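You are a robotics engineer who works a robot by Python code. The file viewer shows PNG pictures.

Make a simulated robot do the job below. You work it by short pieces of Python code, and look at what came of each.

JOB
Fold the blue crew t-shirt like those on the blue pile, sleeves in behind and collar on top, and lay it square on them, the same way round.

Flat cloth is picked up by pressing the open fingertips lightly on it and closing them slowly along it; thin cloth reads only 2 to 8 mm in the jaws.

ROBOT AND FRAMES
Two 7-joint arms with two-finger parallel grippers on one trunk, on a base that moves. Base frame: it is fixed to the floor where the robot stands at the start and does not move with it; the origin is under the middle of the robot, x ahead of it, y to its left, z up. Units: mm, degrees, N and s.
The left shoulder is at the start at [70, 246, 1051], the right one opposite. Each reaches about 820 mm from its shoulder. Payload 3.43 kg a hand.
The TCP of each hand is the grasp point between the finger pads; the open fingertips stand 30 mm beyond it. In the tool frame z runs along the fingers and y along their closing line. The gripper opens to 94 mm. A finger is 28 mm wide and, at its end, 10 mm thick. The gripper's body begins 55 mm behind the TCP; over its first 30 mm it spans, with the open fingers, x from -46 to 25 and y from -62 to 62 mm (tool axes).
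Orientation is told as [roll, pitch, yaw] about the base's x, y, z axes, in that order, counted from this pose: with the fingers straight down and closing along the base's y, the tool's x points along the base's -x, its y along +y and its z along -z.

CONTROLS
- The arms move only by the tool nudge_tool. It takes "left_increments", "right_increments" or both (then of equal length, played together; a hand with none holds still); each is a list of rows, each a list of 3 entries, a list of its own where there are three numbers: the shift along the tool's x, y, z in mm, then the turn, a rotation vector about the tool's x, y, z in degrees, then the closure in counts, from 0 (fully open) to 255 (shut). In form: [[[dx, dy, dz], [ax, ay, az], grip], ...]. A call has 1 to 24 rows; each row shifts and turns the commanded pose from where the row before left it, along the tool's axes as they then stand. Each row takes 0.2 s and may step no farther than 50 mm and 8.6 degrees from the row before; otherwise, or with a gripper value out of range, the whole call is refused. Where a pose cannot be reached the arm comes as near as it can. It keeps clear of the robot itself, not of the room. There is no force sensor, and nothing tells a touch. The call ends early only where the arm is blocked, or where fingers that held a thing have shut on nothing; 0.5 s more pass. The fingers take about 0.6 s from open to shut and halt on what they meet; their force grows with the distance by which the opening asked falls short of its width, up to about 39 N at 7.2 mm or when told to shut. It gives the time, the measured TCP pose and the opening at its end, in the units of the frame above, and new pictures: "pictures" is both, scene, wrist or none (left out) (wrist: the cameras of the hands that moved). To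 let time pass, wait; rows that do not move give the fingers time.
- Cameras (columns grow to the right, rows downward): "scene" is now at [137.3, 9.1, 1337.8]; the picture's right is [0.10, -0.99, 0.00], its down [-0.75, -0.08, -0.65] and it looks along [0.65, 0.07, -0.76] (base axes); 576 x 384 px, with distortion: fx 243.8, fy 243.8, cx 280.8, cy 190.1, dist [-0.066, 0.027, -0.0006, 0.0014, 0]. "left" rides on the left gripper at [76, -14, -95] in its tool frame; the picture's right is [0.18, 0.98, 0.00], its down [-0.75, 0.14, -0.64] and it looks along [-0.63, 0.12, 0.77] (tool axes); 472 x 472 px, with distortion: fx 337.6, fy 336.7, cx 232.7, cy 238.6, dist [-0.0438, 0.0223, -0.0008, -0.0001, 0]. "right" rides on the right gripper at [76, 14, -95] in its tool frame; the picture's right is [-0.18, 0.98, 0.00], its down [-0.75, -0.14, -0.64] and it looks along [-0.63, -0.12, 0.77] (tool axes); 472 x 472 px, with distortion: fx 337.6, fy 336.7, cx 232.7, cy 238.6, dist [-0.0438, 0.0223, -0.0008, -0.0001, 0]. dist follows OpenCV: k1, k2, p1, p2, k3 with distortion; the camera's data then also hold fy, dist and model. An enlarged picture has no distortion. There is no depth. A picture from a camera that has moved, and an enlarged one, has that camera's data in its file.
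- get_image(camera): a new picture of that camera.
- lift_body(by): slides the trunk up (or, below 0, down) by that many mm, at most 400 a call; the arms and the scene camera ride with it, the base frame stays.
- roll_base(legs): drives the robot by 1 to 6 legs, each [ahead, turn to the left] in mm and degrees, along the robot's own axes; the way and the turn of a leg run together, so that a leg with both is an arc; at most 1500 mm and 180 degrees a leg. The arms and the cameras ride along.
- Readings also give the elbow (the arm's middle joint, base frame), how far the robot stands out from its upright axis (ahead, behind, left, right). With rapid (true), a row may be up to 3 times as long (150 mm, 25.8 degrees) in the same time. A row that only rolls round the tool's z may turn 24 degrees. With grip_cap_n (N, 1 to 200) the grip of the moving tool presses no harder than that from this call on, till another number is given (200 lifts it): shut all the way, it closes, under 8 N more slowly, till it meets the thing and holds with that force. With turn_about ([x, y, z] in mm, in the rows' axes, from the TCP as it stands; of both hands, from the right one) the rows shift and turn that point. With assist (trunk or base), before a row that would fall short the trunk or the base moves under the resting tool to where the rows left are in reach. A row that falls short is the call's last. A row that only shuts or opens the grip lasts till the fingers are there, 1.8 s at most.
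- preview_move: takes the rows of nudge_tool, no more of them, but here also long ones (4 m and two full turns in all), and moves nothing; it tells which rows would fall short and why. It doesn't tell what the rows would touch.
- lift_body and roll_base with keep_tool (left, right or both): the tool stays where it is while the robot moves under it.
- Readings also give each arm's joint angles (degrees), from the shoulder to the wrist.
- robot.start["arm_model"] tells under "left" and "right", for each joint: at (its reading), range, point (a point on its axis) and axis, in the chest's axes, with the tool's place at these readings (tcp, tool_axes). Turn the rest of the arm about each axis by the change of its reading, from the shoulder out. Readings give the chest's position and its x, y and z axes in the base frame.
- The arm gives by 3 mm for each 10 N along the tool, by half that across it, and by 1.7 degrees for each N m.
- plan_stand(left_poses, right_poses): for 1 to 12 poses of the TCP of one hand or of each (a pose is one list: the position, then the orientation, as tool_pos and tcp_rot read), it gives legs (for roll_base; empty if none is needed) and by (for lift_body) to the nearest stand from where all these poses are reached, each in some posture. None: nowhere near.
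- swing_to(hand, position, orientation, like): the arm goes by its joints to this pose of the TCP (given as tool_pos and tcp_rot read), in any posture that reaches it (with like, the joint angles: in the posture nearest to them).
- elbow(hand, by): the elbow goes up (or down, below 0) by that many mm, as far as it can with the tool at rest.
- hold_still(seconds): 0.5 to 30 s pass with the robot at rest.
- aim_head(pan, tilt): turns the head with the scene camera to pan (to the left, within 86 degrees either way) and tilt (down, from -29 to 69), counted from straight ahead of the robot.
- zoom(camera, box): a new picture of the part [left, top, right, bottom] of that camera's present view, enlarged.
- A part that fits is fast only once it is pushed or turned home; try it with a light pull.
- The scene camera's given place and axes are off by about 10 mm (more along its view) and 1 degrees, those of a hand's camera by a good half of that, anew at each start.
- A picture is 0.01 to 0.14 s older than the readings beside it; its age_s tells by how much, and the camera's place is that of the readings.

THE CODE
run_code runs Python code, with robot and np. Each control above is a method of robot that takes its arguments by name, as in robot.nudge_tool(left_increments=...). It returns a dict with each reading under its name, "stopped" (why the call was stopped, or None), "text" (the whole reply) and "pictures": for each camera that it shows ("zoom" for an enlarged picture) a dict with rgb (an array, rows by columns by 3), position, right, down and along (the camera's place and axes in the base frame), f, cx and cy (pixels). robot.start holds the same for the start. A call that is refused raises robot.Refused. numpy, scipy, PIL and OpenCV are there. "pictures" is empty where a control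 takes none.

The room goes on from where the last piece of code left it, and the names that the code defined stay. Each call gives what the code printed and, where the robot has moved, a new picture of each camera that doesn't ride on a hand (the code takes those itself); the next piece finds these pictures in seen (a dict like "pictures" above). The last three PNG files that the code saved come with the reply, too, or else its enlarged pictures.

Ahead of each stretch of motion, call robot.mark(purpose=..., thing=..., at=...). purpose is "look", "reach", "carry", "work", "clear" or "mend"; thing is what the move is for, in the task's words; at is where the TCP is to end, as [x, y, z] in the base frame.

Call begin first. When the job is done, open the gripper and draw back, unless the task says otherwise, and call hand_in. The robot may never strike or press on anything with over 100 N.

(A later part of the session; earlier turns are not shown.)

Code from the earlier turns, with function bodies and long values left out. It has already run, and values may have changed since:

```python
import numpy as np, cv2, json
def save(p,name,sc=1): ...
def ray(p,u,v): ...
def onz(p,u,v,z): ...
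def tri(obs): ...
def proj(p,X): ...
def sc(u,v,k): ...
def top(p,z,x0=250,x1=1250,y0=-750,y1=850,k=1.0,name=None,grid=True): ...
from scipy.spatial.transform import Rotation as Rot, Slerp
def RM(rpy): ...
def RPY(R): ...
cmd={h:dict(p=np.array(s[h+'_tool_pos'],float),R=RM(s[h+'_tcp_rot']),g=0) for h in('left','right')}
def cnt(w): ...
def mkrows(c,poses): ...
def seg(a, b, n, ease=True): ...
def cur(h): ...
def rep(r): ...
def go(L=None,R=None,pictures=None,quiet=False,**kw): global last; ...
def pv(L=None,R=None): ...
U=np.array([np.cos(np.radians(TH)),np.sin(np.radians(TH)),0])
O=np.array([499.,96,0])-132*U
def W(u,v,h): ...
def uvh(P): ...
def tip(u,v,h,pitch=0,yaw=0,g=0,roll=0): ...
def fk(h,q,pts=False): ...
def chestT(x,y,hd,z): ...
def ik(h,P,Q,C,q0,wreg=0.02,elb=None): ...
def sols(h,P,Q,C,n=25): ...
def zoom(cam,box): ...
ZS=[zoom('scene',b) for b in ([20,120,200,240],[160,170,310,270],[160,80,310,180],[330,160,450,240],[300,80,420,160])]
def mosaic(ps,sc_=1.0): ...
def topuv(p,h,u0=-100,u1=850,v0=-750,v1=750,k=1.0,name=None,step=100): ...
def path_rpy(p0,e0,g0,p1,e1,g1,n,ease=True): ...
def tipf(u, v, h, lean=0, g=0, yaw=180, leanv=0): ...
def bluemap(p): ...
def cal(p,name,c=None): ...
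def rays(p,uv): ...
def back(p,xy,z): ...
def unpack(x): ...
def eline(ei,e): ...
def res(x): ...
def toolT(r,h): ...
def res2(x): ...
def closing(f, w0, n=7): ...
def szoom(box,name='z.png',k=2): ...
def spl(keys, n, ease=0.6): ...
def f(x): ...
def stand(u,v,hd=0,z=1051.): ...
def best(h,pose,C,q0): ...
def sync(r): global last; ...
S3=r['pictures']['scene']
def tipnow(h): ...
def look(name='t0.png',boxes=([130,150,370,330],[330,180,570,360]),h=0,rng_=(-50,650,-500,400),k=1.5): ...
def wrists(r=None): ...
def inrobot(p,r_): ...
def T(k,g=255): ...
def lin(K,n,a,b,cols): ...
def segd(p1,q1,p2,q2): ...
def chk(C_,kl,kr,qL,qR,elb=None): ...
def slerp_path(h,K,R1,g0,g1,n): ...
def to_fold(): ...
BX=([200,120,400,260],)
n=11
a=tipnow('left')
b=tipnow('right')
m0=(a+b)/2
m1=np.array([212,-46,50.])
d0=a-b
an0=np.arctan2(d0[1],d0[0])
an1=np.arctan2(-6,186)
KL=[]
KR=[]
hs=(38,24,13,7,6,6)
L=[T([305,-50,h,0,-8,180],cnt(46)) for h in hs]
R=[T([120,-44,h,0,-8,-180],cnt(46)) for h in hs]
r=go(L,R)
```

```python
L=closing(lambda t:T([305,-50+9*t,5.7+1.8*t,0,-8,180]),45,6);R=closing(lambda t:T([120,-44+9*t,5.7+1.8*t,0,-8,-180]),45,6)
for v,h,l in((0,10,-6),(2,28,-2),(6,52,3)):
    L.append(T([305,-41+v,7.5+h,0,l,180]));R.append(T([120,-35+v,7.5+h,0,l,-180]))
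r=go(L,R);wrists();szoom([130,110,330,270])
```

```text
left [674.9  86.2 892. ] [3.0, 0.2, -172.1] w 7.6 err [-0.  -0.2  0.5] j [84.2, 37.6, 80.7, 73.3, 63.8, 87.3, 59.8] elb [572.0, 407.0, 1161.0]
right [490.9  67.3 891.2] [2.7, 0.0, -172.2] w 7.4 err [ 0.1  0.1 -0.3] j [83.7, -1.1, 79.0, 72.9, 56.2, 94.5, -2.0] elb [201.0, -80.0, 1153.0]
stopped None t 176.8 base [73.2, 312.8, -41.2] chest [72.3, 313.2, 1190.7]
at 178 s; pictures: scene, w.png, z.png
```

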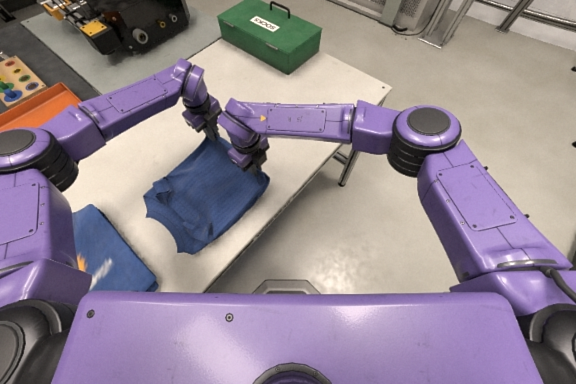

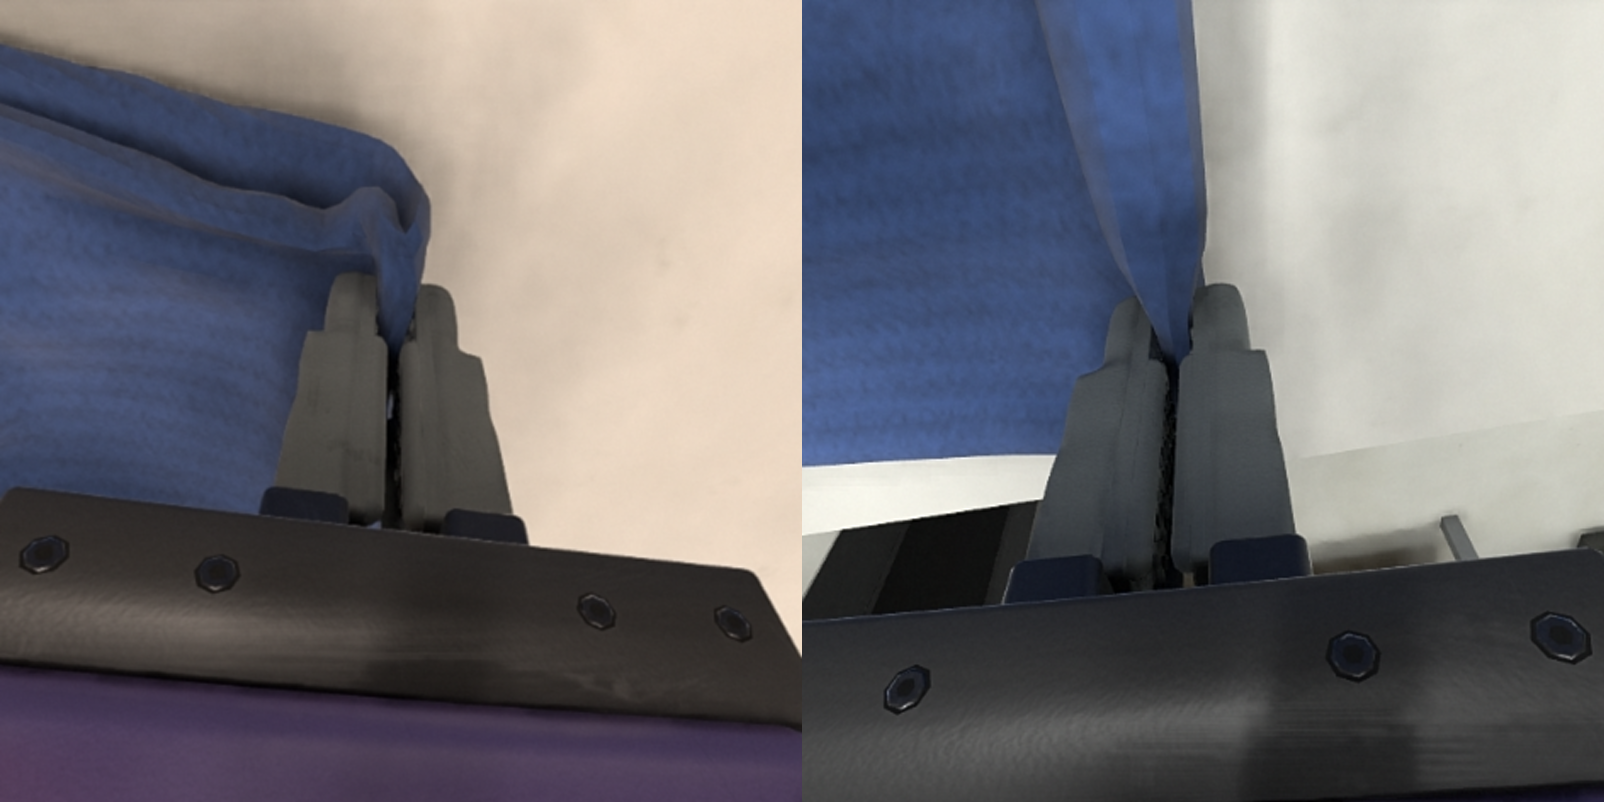

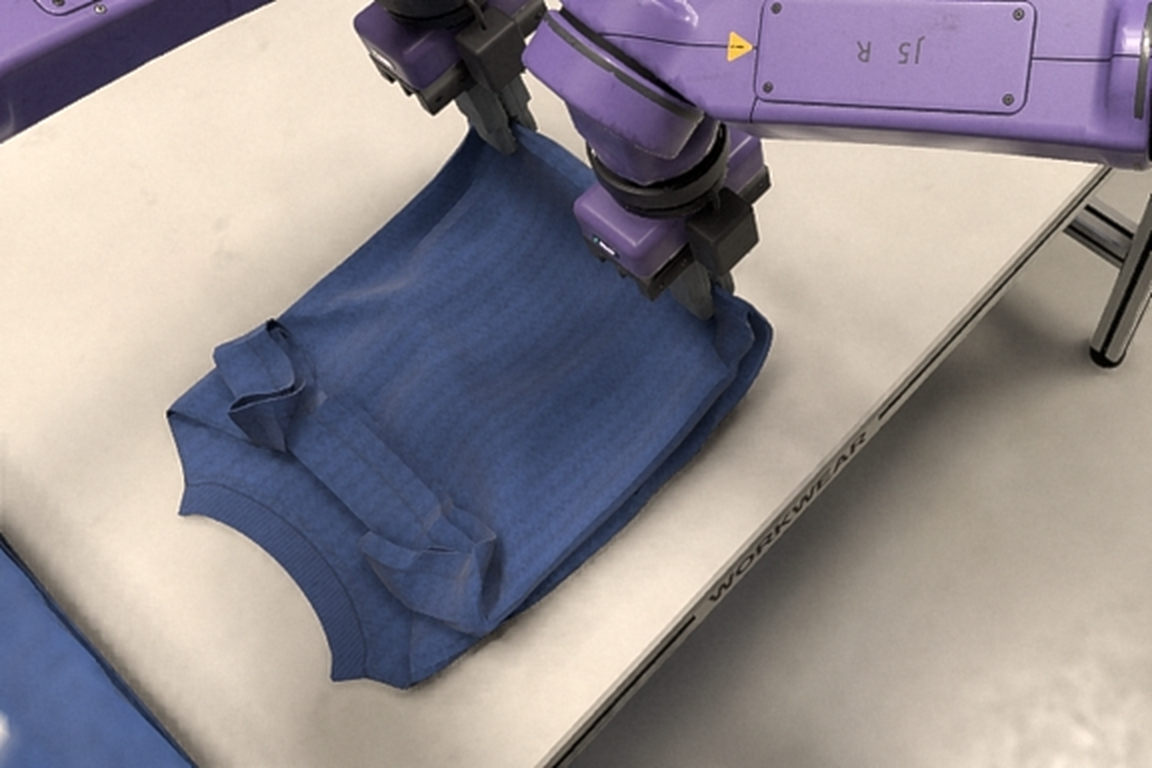

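```python
K=spl([[-35,59.5,0,3],[-22,160,0,16],[-5,270,0,28],[0,350,0,35],[0,410,0,38]],20,0.7)
L=[T([305,k[0],k[1],0,k[3],180]) for k in K];R=[T([120,k[0]+6*(1-i/19),k[1],0,k[3],-180]) for i,k in enumerate(K)]
r=pv(L,R)
if 'every row' in r['text']:
    robot.mark(purpose='carry',thing='folded blue t-shirt, onto the blue pile',at=[float(x) for x in T([120,585,60,-45,0,270])[0]])
    r=go(L,R);wrists();szoom([120,80,360,260])
```

```text
every row is in reach
left [ 668.   137.3 1235.5] [37.7, -0.1, -172.1] w 7.2 err [ 0.1 -0.5 -0.1] j [104.6, 63.2, 103.7, 96.8, 75.4, 93.1, 58.3] elb [561.0, 539.0, 1236.9]
right [ 484.8  113.4 1235.3] [37.9, 0.3, -172.1] w 7.2 err [ 0.2  0.7 -0.3] j [126.4, -17.7, 87.9, 64.1, 33.8, 147.0, -33.8] elb [201.0, 28.0, 1348.0]
stopped None t 183.3 base [73.2, 312.8, -41.2] chest [72.4, 313.5, 1190.6]
at 184 s; pictures: scene, w.png, z.png
```

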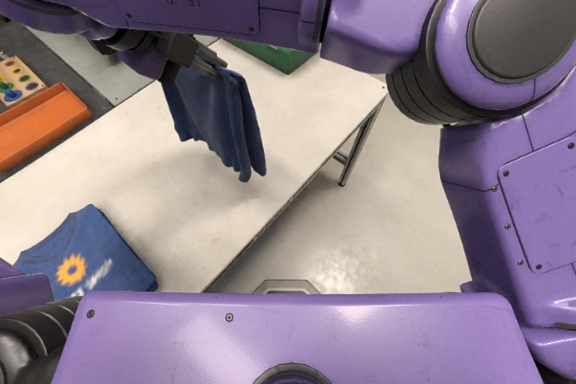

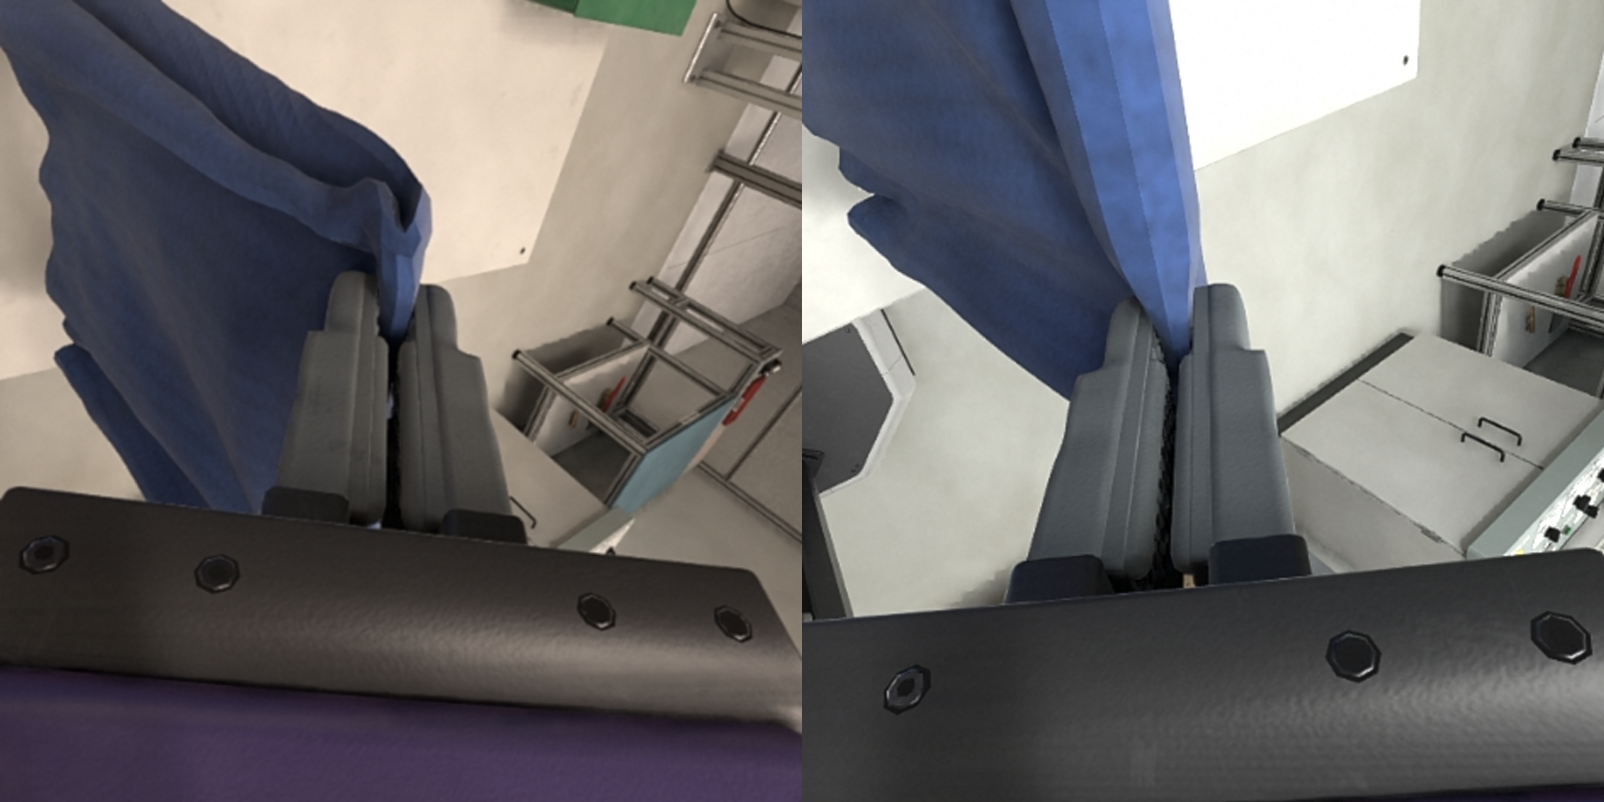

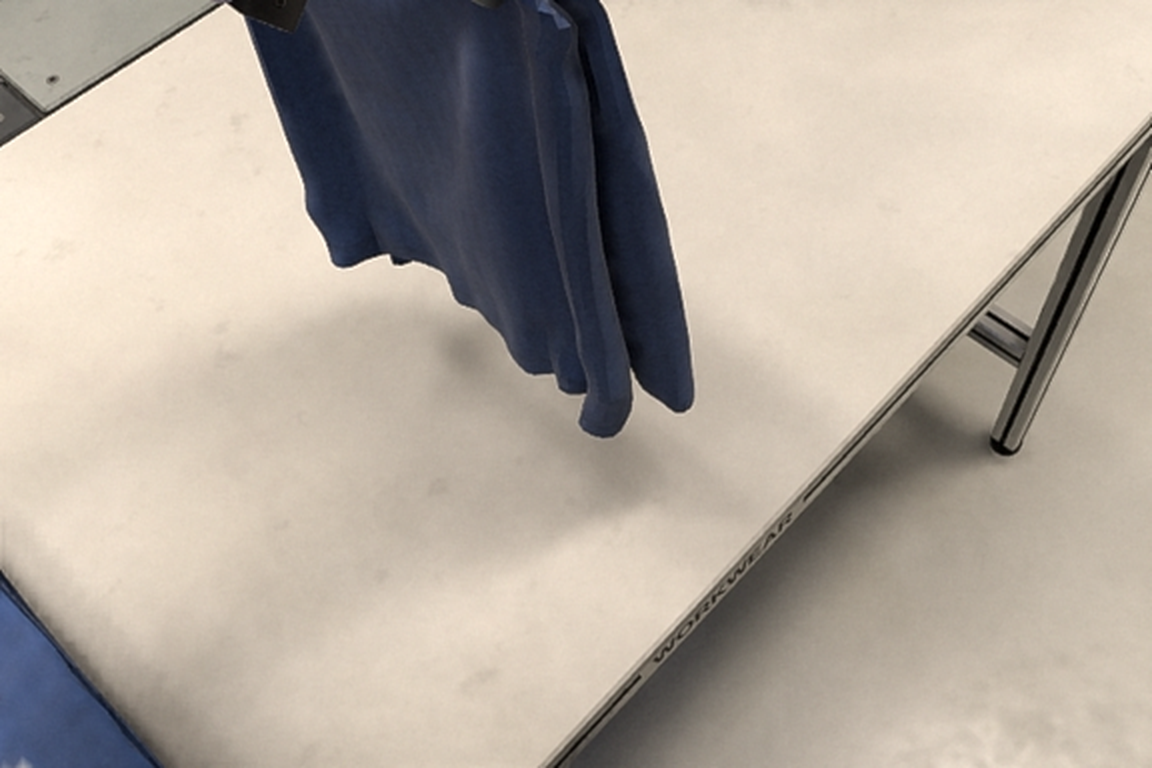

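```python
ZP1=zoom('scene',[10,195,170,302]);save(ZP1,'z1.png',2)
r=robot.roll_base(legs=[[0,66]]);rep(r);sync(r)
print(uvh([*r['robot x, y, heading'][:2],0]),tipnow('left'),tipnow('right'),RPY(cmd['left']['R']),RPY(cmd['right']['R']))
ps=wrists();ZP2=szoom([130,90,370,270])
```

```text
left [ 474.7  787.  1235.4] [37.8, 0.0, -106.1] w 7.0 err [-193.2  649.2   -0.2] j [104.6, 63.3, 103.6, 96.8, 75.5, 93.0, 58.3] elb [63.0, 852.0, 1237.0]
right [ 422.6  609.4 1235.3] [38.0, 0.1, -105.8] w 7.0 err [-62.  496.7  -0.3] j [126.5, -17.7, 87.8, 64.2, 33.9, 146.9, -34.1] elb [385.0, 316.0, 1349.0]
stopped None t 187.3 base [71.5, 314.9, 24.6] chest [72.3, 313.7, 1190.6]
[-261.8  274.9 -802. ] [218.5 680.5 409.7] [142.9 511.7 409.7] [  37.8    0.  -106.1] [  38.     0.1 -105.8]
at 189 s; pictures: scene, z1.png, w.png, z.png
```

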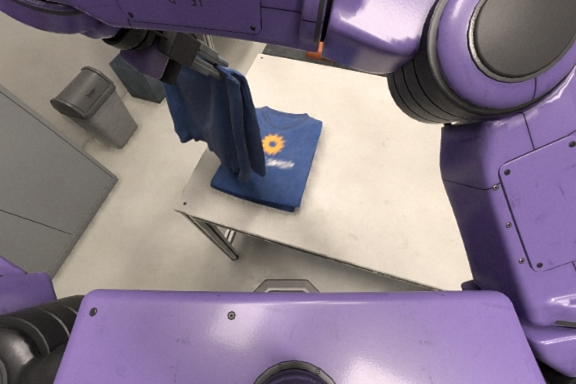

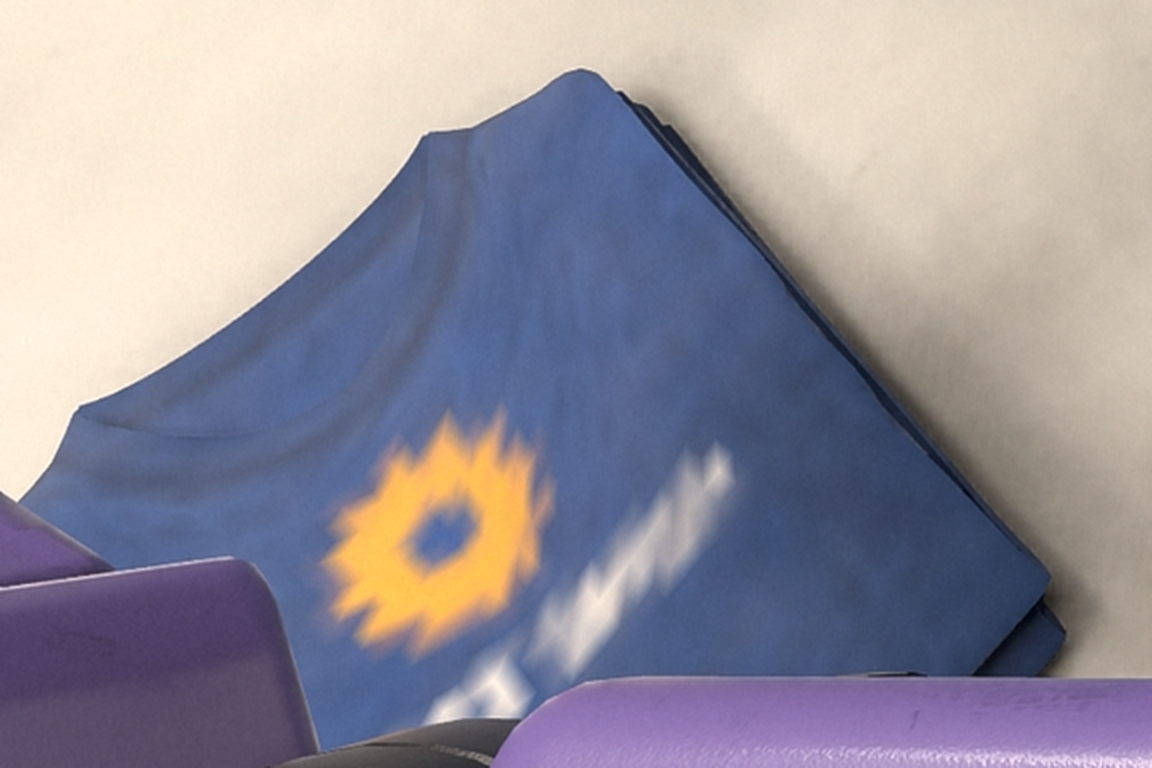

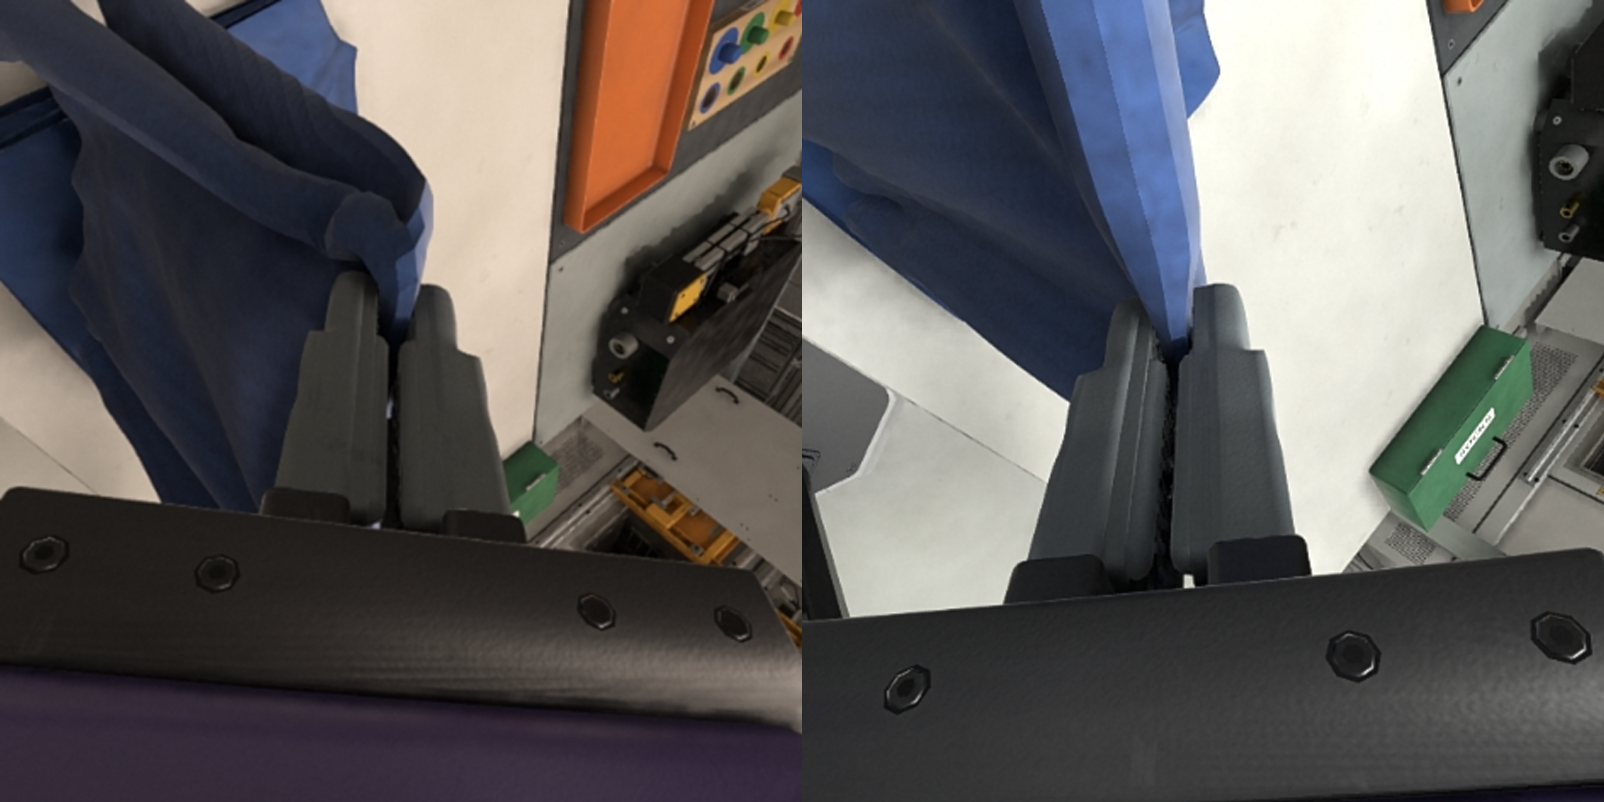

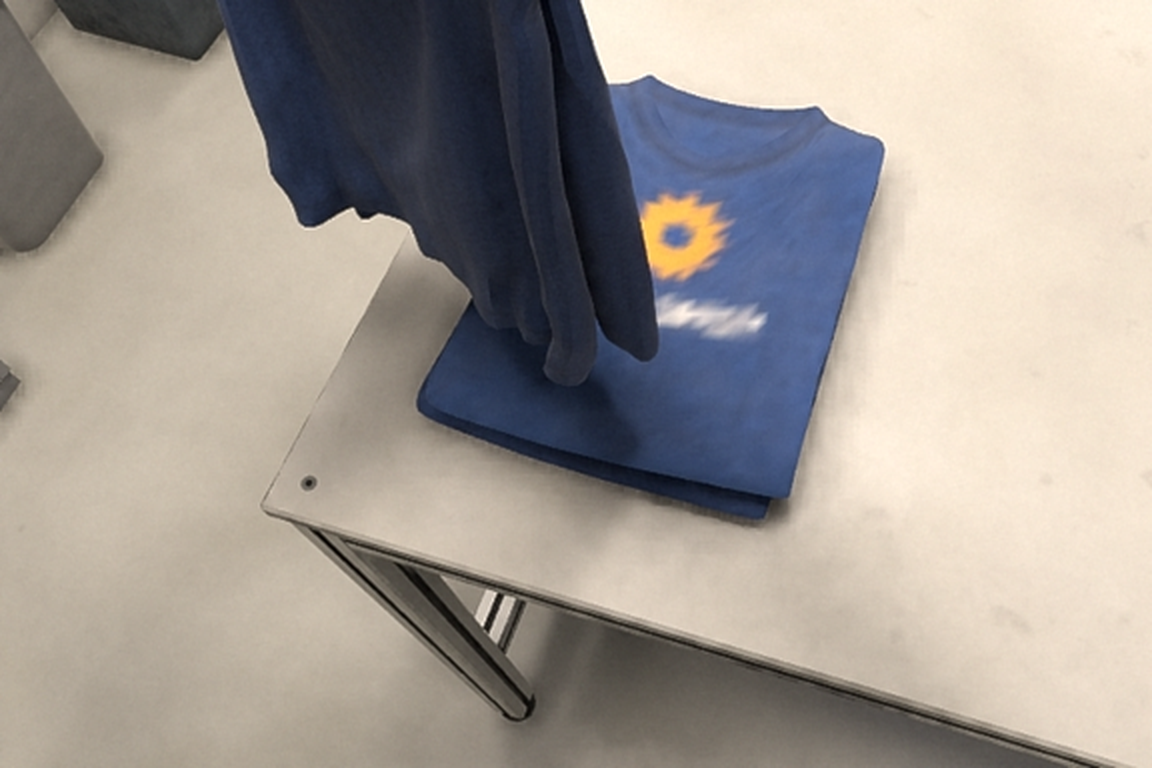

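```python
A=cal(ZS[0],'scene');B=cal(S3,'scene');C1=cal(ZP1,'scene');D=cal(ZP2,'scene');LL=cal(ps[0],'left')
pts={'collar L':[(A,586,135,2),(C1,78,407,2),(D,650,75,2),(LL,356,47,1.7)],'collar R':[(A,843,121,2),(C1,426,134,2),(D,818,106,2)],
'near R':[(A,737,615,2),(C1,1050,578,2),(D,789,497,2)],'shoulder R':[(A,928,141,2),(C1,582,69,2),(D,884,146,2)],
'near L':[(A,88,630,2),(D,418,400,2)],'logo':[(A,590,315,2),(C1,441,536,2),(D,677,235,2)],'bottom near R':[(A,714,670,2),(C1,1065,634,2),(D,764,518,2)]}
for k,v in pts.items():
    X,e=tri([(p,*sc(u,w,m)) for p,u,w,m in v]);print(k,uvh(X),e)
topuv([A],28,50,520,300,700,2,name='t1.png',step=50);topuv([D],28,50,520,300,700,2,name='t2.png',step=50)
```

```text
collar L [456.2 568.8  17.7] [0.7, 1.2, 2.3, 0.8]
collar R [464.5 423.9  16.1] [0.3, 1.3, 1.0]
near R [113.7 352.6  22.5] [1.6, 0.4, 1.3]
shoulder R [429.3 360.9  27.2] [0.1, 0.4, 0.5]
near L [111.6 625.5  23. ] [4.8, 4.8]
logo [298.4 494.   23.6] [1.2, 1.1, 0.4]
bottom near R [101.  366.2   2.7] [0.2, 0.9, 0.8]
at 189 s; pictures: t1.png, t2.png
```

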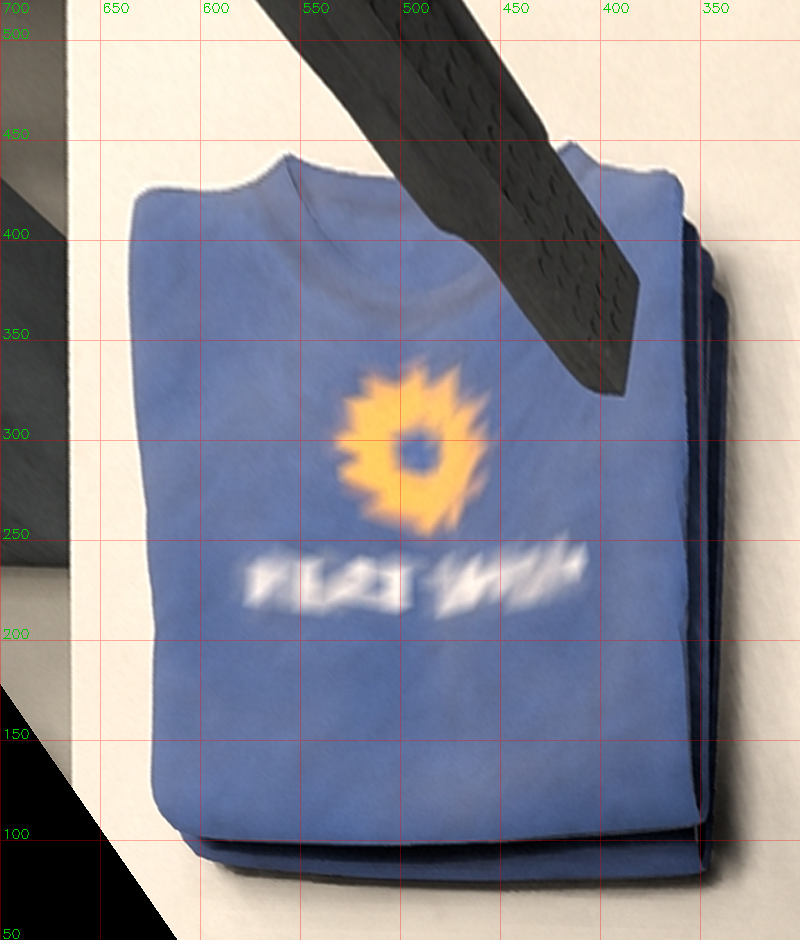

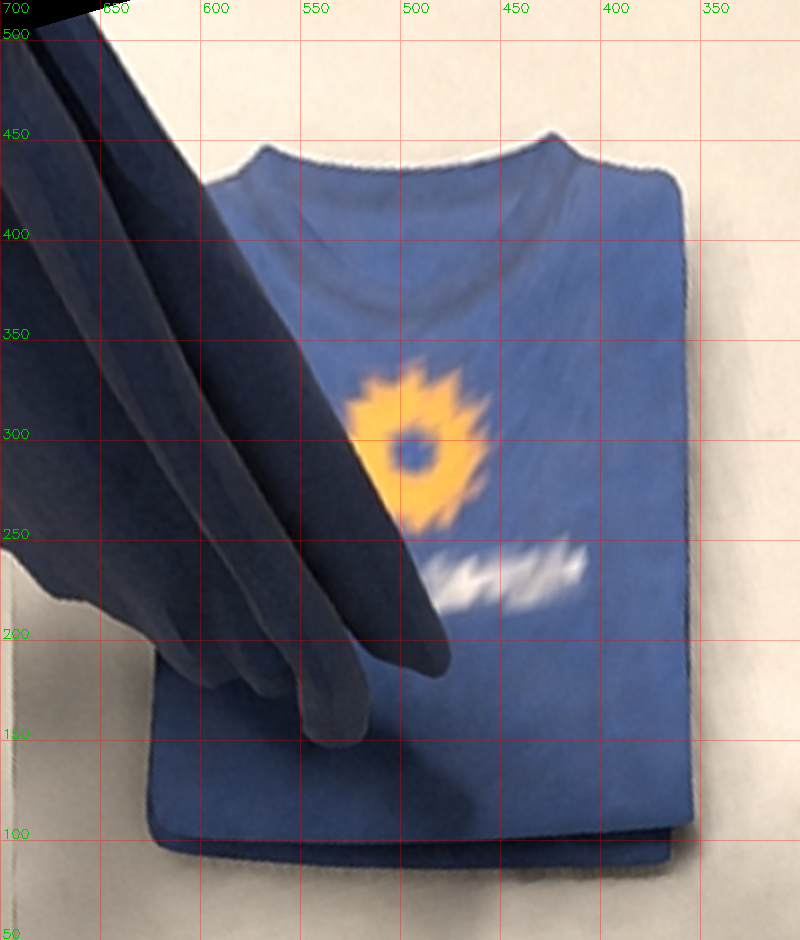

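```python
def pair(k,g=255,sep=185):
    # k=(u,v,h,lean toward robot,psi)
    Rz=Rot.from_euler('z',k[4],degrees=True).as_matrix();R_=Rz@T([0,0,0,0,k[3],180])[1];e=Rz@U*sep/2;m=W(*k[:3])
    return (m+e-30*R_[:,2],R_,g),(m-e-30*R_[:,2],R_,g)
def pairs(K,g=255):
    P=[pair(k,g) for k in K];return [p[0] for p in P],[p[1] for p in P]
m0=(tipnow('left')+tipnow('right'))/2
K1=spl([[*m0,38,66],[330,540,405,44,78],[460,502,385,50,88],[497,497,345,52,90.5]],17,0.8)
K2=spl([[497,497,345,52,90.5],[440,496,332,50,90.5],[400,495,310,48,90.5],[315,494,252,46,90.5],[225,493,172,45,90.5],[165,492,100,45,90.5],[140,491,70,45,90.5]],20,0.5)
La,Ra=pairs(K1);Lb,Rb=pairs(K2)
r=pv(La,Ra)
Lc,Rc=pairs([[122,491,52,45,90.5],[95,491,65,42,90.5],[80,491,100,35,90.5]])
r=pv(La[1::3]+Lb[::2]+Lc,Ra[1::3]+Rb[::2]+Rc)
```

```text
every row is in reach
left hand would fall short: row 19 (row 19: joint 4 at its end (1 is at the shoulder); short by 6.0 mm and 1.0 degrees; the last pose is in reach with the trunk moved by 50.0 mm; with assist the robot looks for a place from which the rows are in reach)
at 191 s; pictures: scene
```

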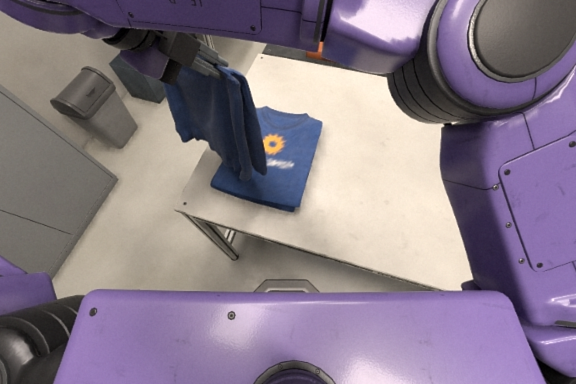

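```python
r=go(La,Ra);ps=wrists();szoom([190,40,400,230])
```

```text
left [ 756.   725.3 1165.8] [51.9, 0.2, -81.7] w 6.8 err [-0.4 -0.8  0.3] j [95.5, 12.6, 98.4, 45.2, 54.6, 59.6, 94.5] elb [278.0, 719.0, 1223.0]
right [ 782.5  542.9 1165.2] [51.9, -0.1, -81.7] w 7.0 err [-0.6 -0.1 -0.3] j [100.3, 12.0, 89.2, 60.0, 24.2, 88.9, -47.1] elb [511.0, 212.0, 1243.0]
stopped None t 195.3 base [71.5, 314.9, 24.6] chest [72.3, 313.7, 1191.4]
at 196 s; pictures: scene, w.png, z.png
```

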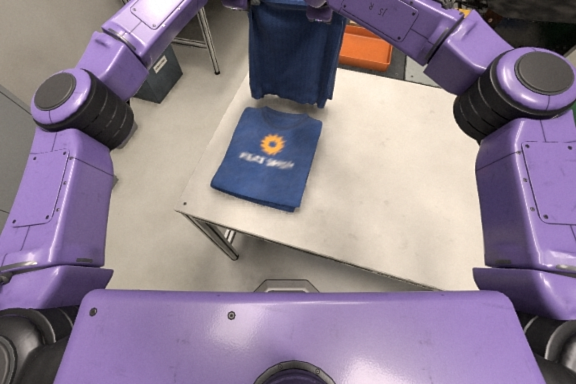

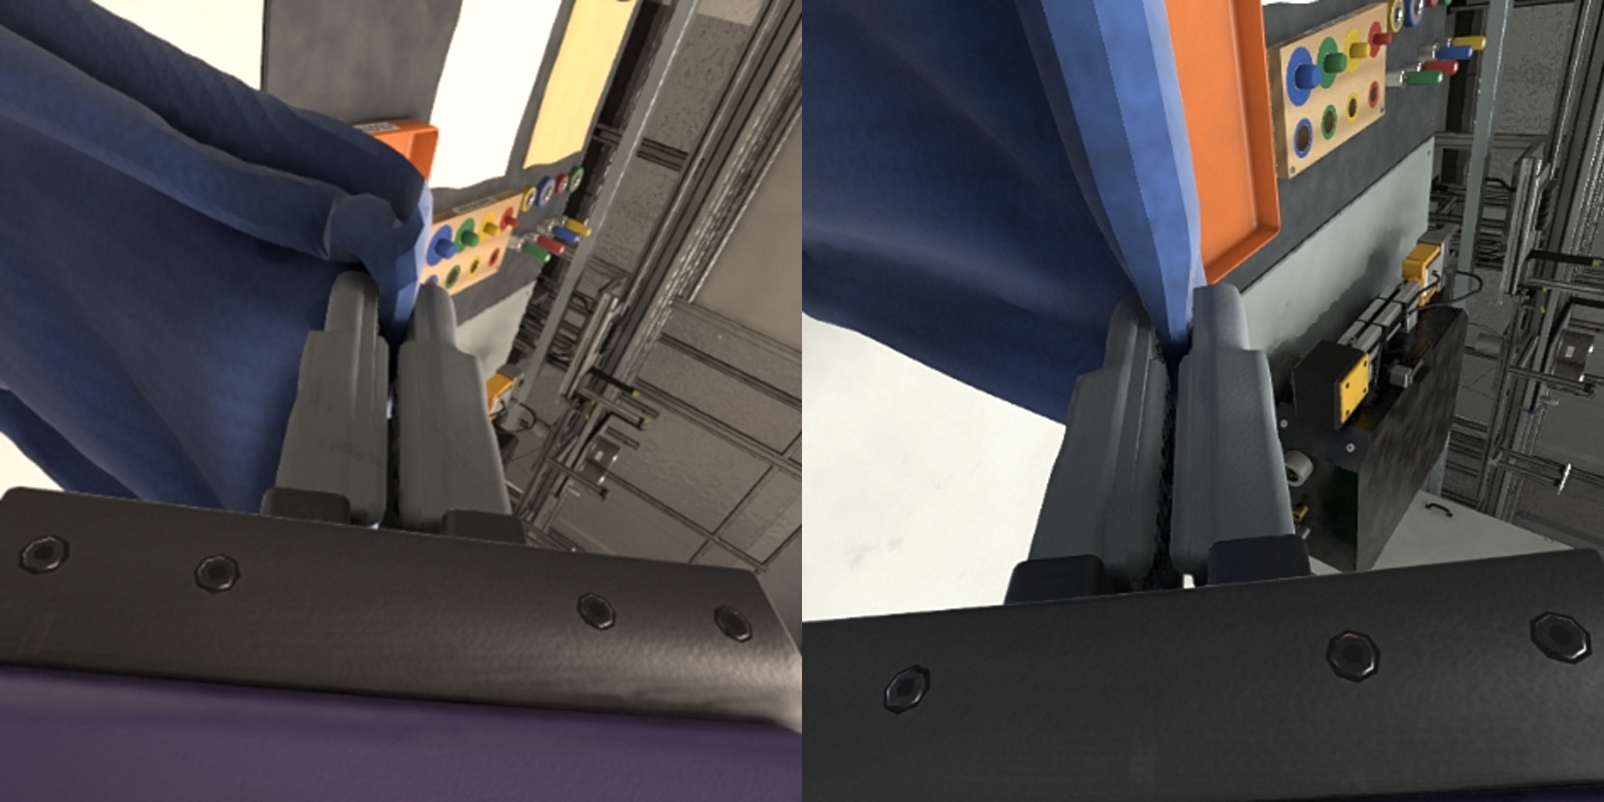

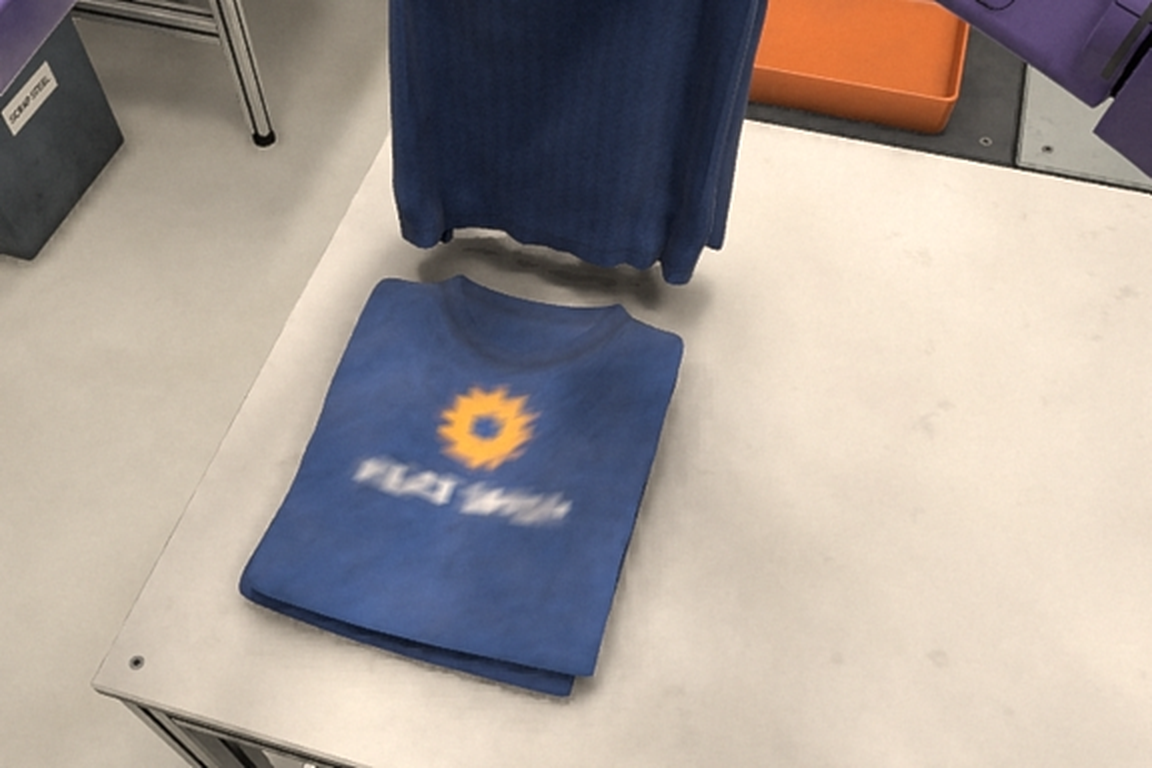

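```python
zp=cal(zoom('scene',[190,40,400,230]),'scene')
for px in((425,246),(550,246),(640,267),(678,283),(718,249)):
    o,d=ray(zp,*sc(*px,2));print([uvh(o+d*((uu-(o-O)@U)/(d@U))) for uu in(480,510)])
r=go(Lb,Rb);ps=wrists();zp=szoom([180,70,360,230])
topuv([cal(robot.get_image(camera='scene')['pictures']['scene'],'scene'),cal(zp,'scene')],40,30,530,280,720,2,name='t2.png',step=50)
```

```text
[array([480. , 613.7,  19.3]), array([510. , 627.7, -11.1])]
[array([480. , 494.4,  50.8]), array([510. , 502.8,  21.9])]
[array([480. , 413.6,  49.1]), array([510. , 418.1,  20.1])]
[array([480. , 378.9,  40.5]), array([510. , 381.8,  11.1])]
[array([480. , 351.7,  85.3]), array([510. , 353.3,  58.1])]
left [405.1 671.7 893.9] [45.1, 0.0, -81.8] w 7.0 err [-0.8 -0.3  0.7] j [69.1, 70.2, 78.4, 134.2, 0.6, 60.5, 148.0] elb [25.0, 853.0, 1137.0]
right [432.5 488.8 893.3] [45.0, 0.1, -81.8] w 7.0 err [-0.2 -0.1  0.1] j [87.0, 6.2, 64.5, 114.6, -0.2, 121.8, 1.0] elb [504.0, 238.0, 1159.0]
stopped None t 200.5 base [71.5, 314.9, 24.6] chest [72.3, 313.6, 1187.1]
at 201 s; pictures: scene, w.png, z.png, t2.png
```

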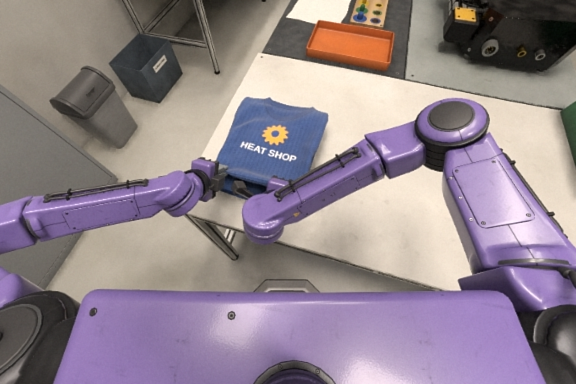

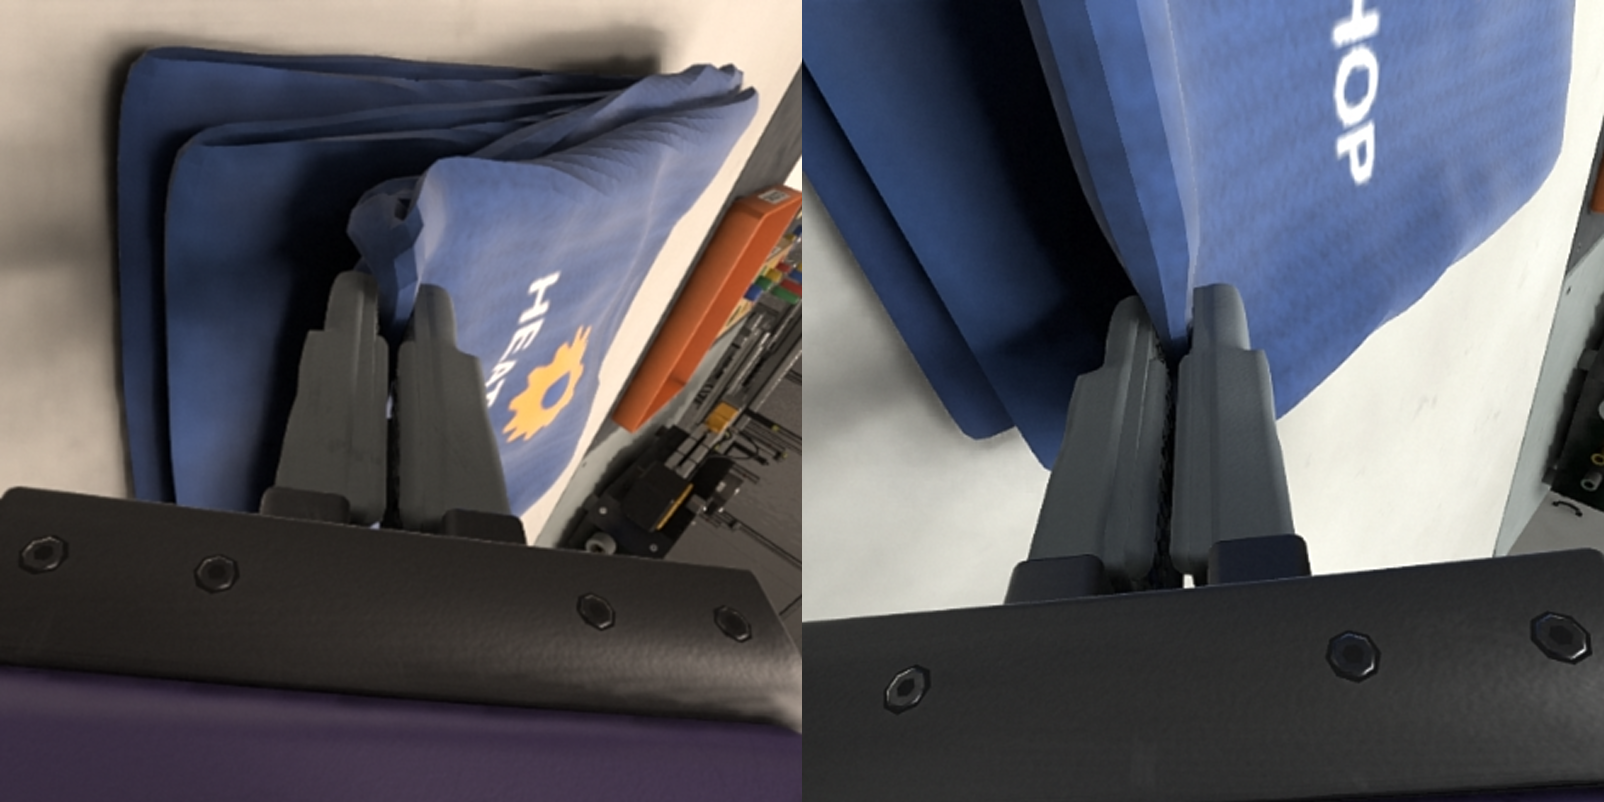

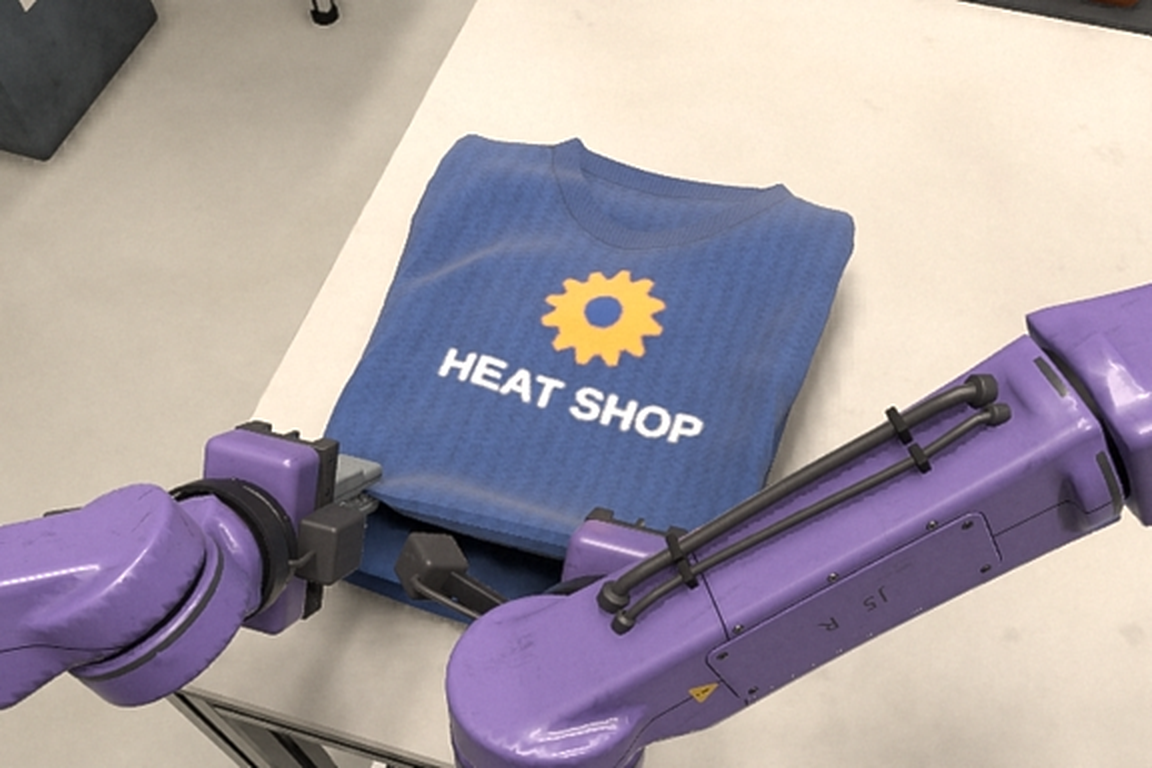

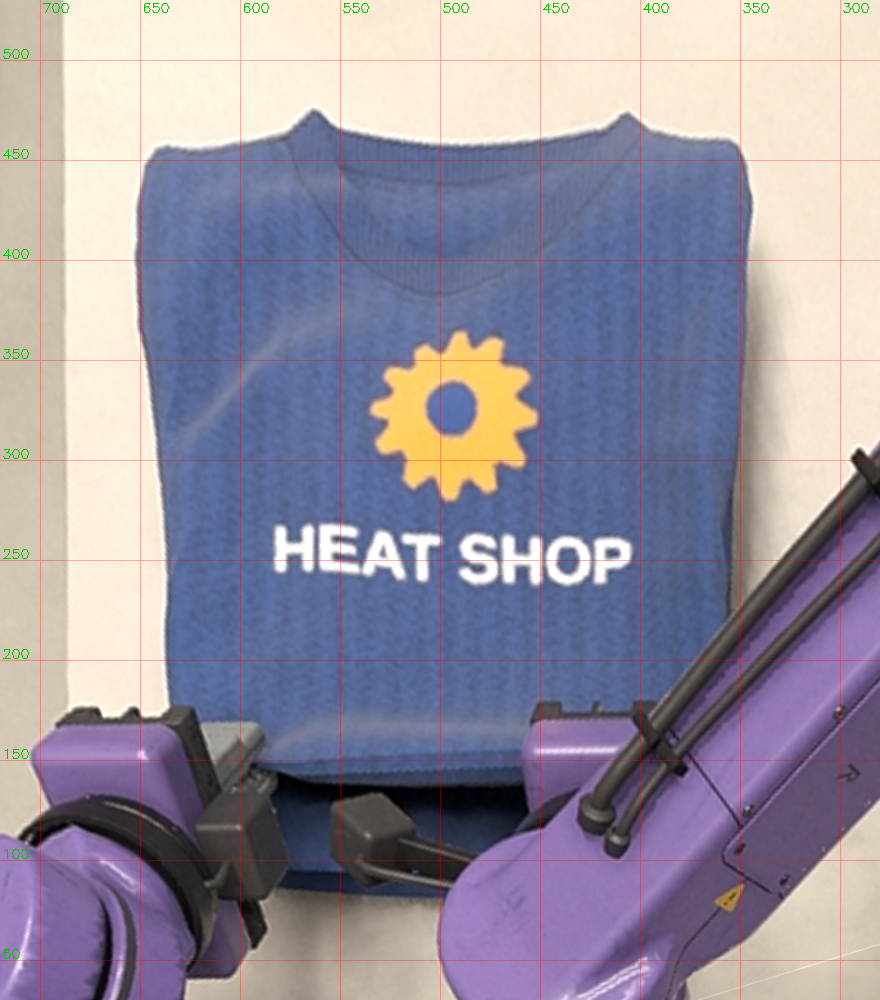

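```python
Lc,Rc=pairs([[133,490.5,62,46,90.5],[126,490,55,47,90.5],[121,489.5,50,48,90.5],[119,489.5,48,48,90.5]])
r=pv(Lc,Rc)
if 'every row' in r['text']:
    r=go(Lc,Rc);ps=wrists();zp=szoom([180,70,360,230])
    topuv([cal(robot.get_image(camera='scene')['pictures']['scene'],'scene'),cal(zp,'scene')],45,30,530,280,720,2,name='t2.png',step=50)
```

```text
every row is in reach
left [384.5 667.3 872.2] [48.2, 0.0, -82.0] w 7.6 err [ 0.2 -0.2  2.1] j [63.4, 71.9, 76.1, 134.9, -12.7, 58.1, 156.0] elb [12.0, 851.0, 1131.0]
right [411.5 484.1 871.9] [48.3, 0.0, -81.4] w 7.4 err [ 0.5 -0.4  1.8] j [84.5, 1.2, 60.1, 113.3, -6.0, 126.0, 3.8] elb [492.0, 258.0, 1147.0]
stopped None t 202.5 base [71.6, 314.9, 24.6] chest [72.1, 313.4, 1190.0]
at 203 s; pictures: scene, w.png, z.png, t2.png
```

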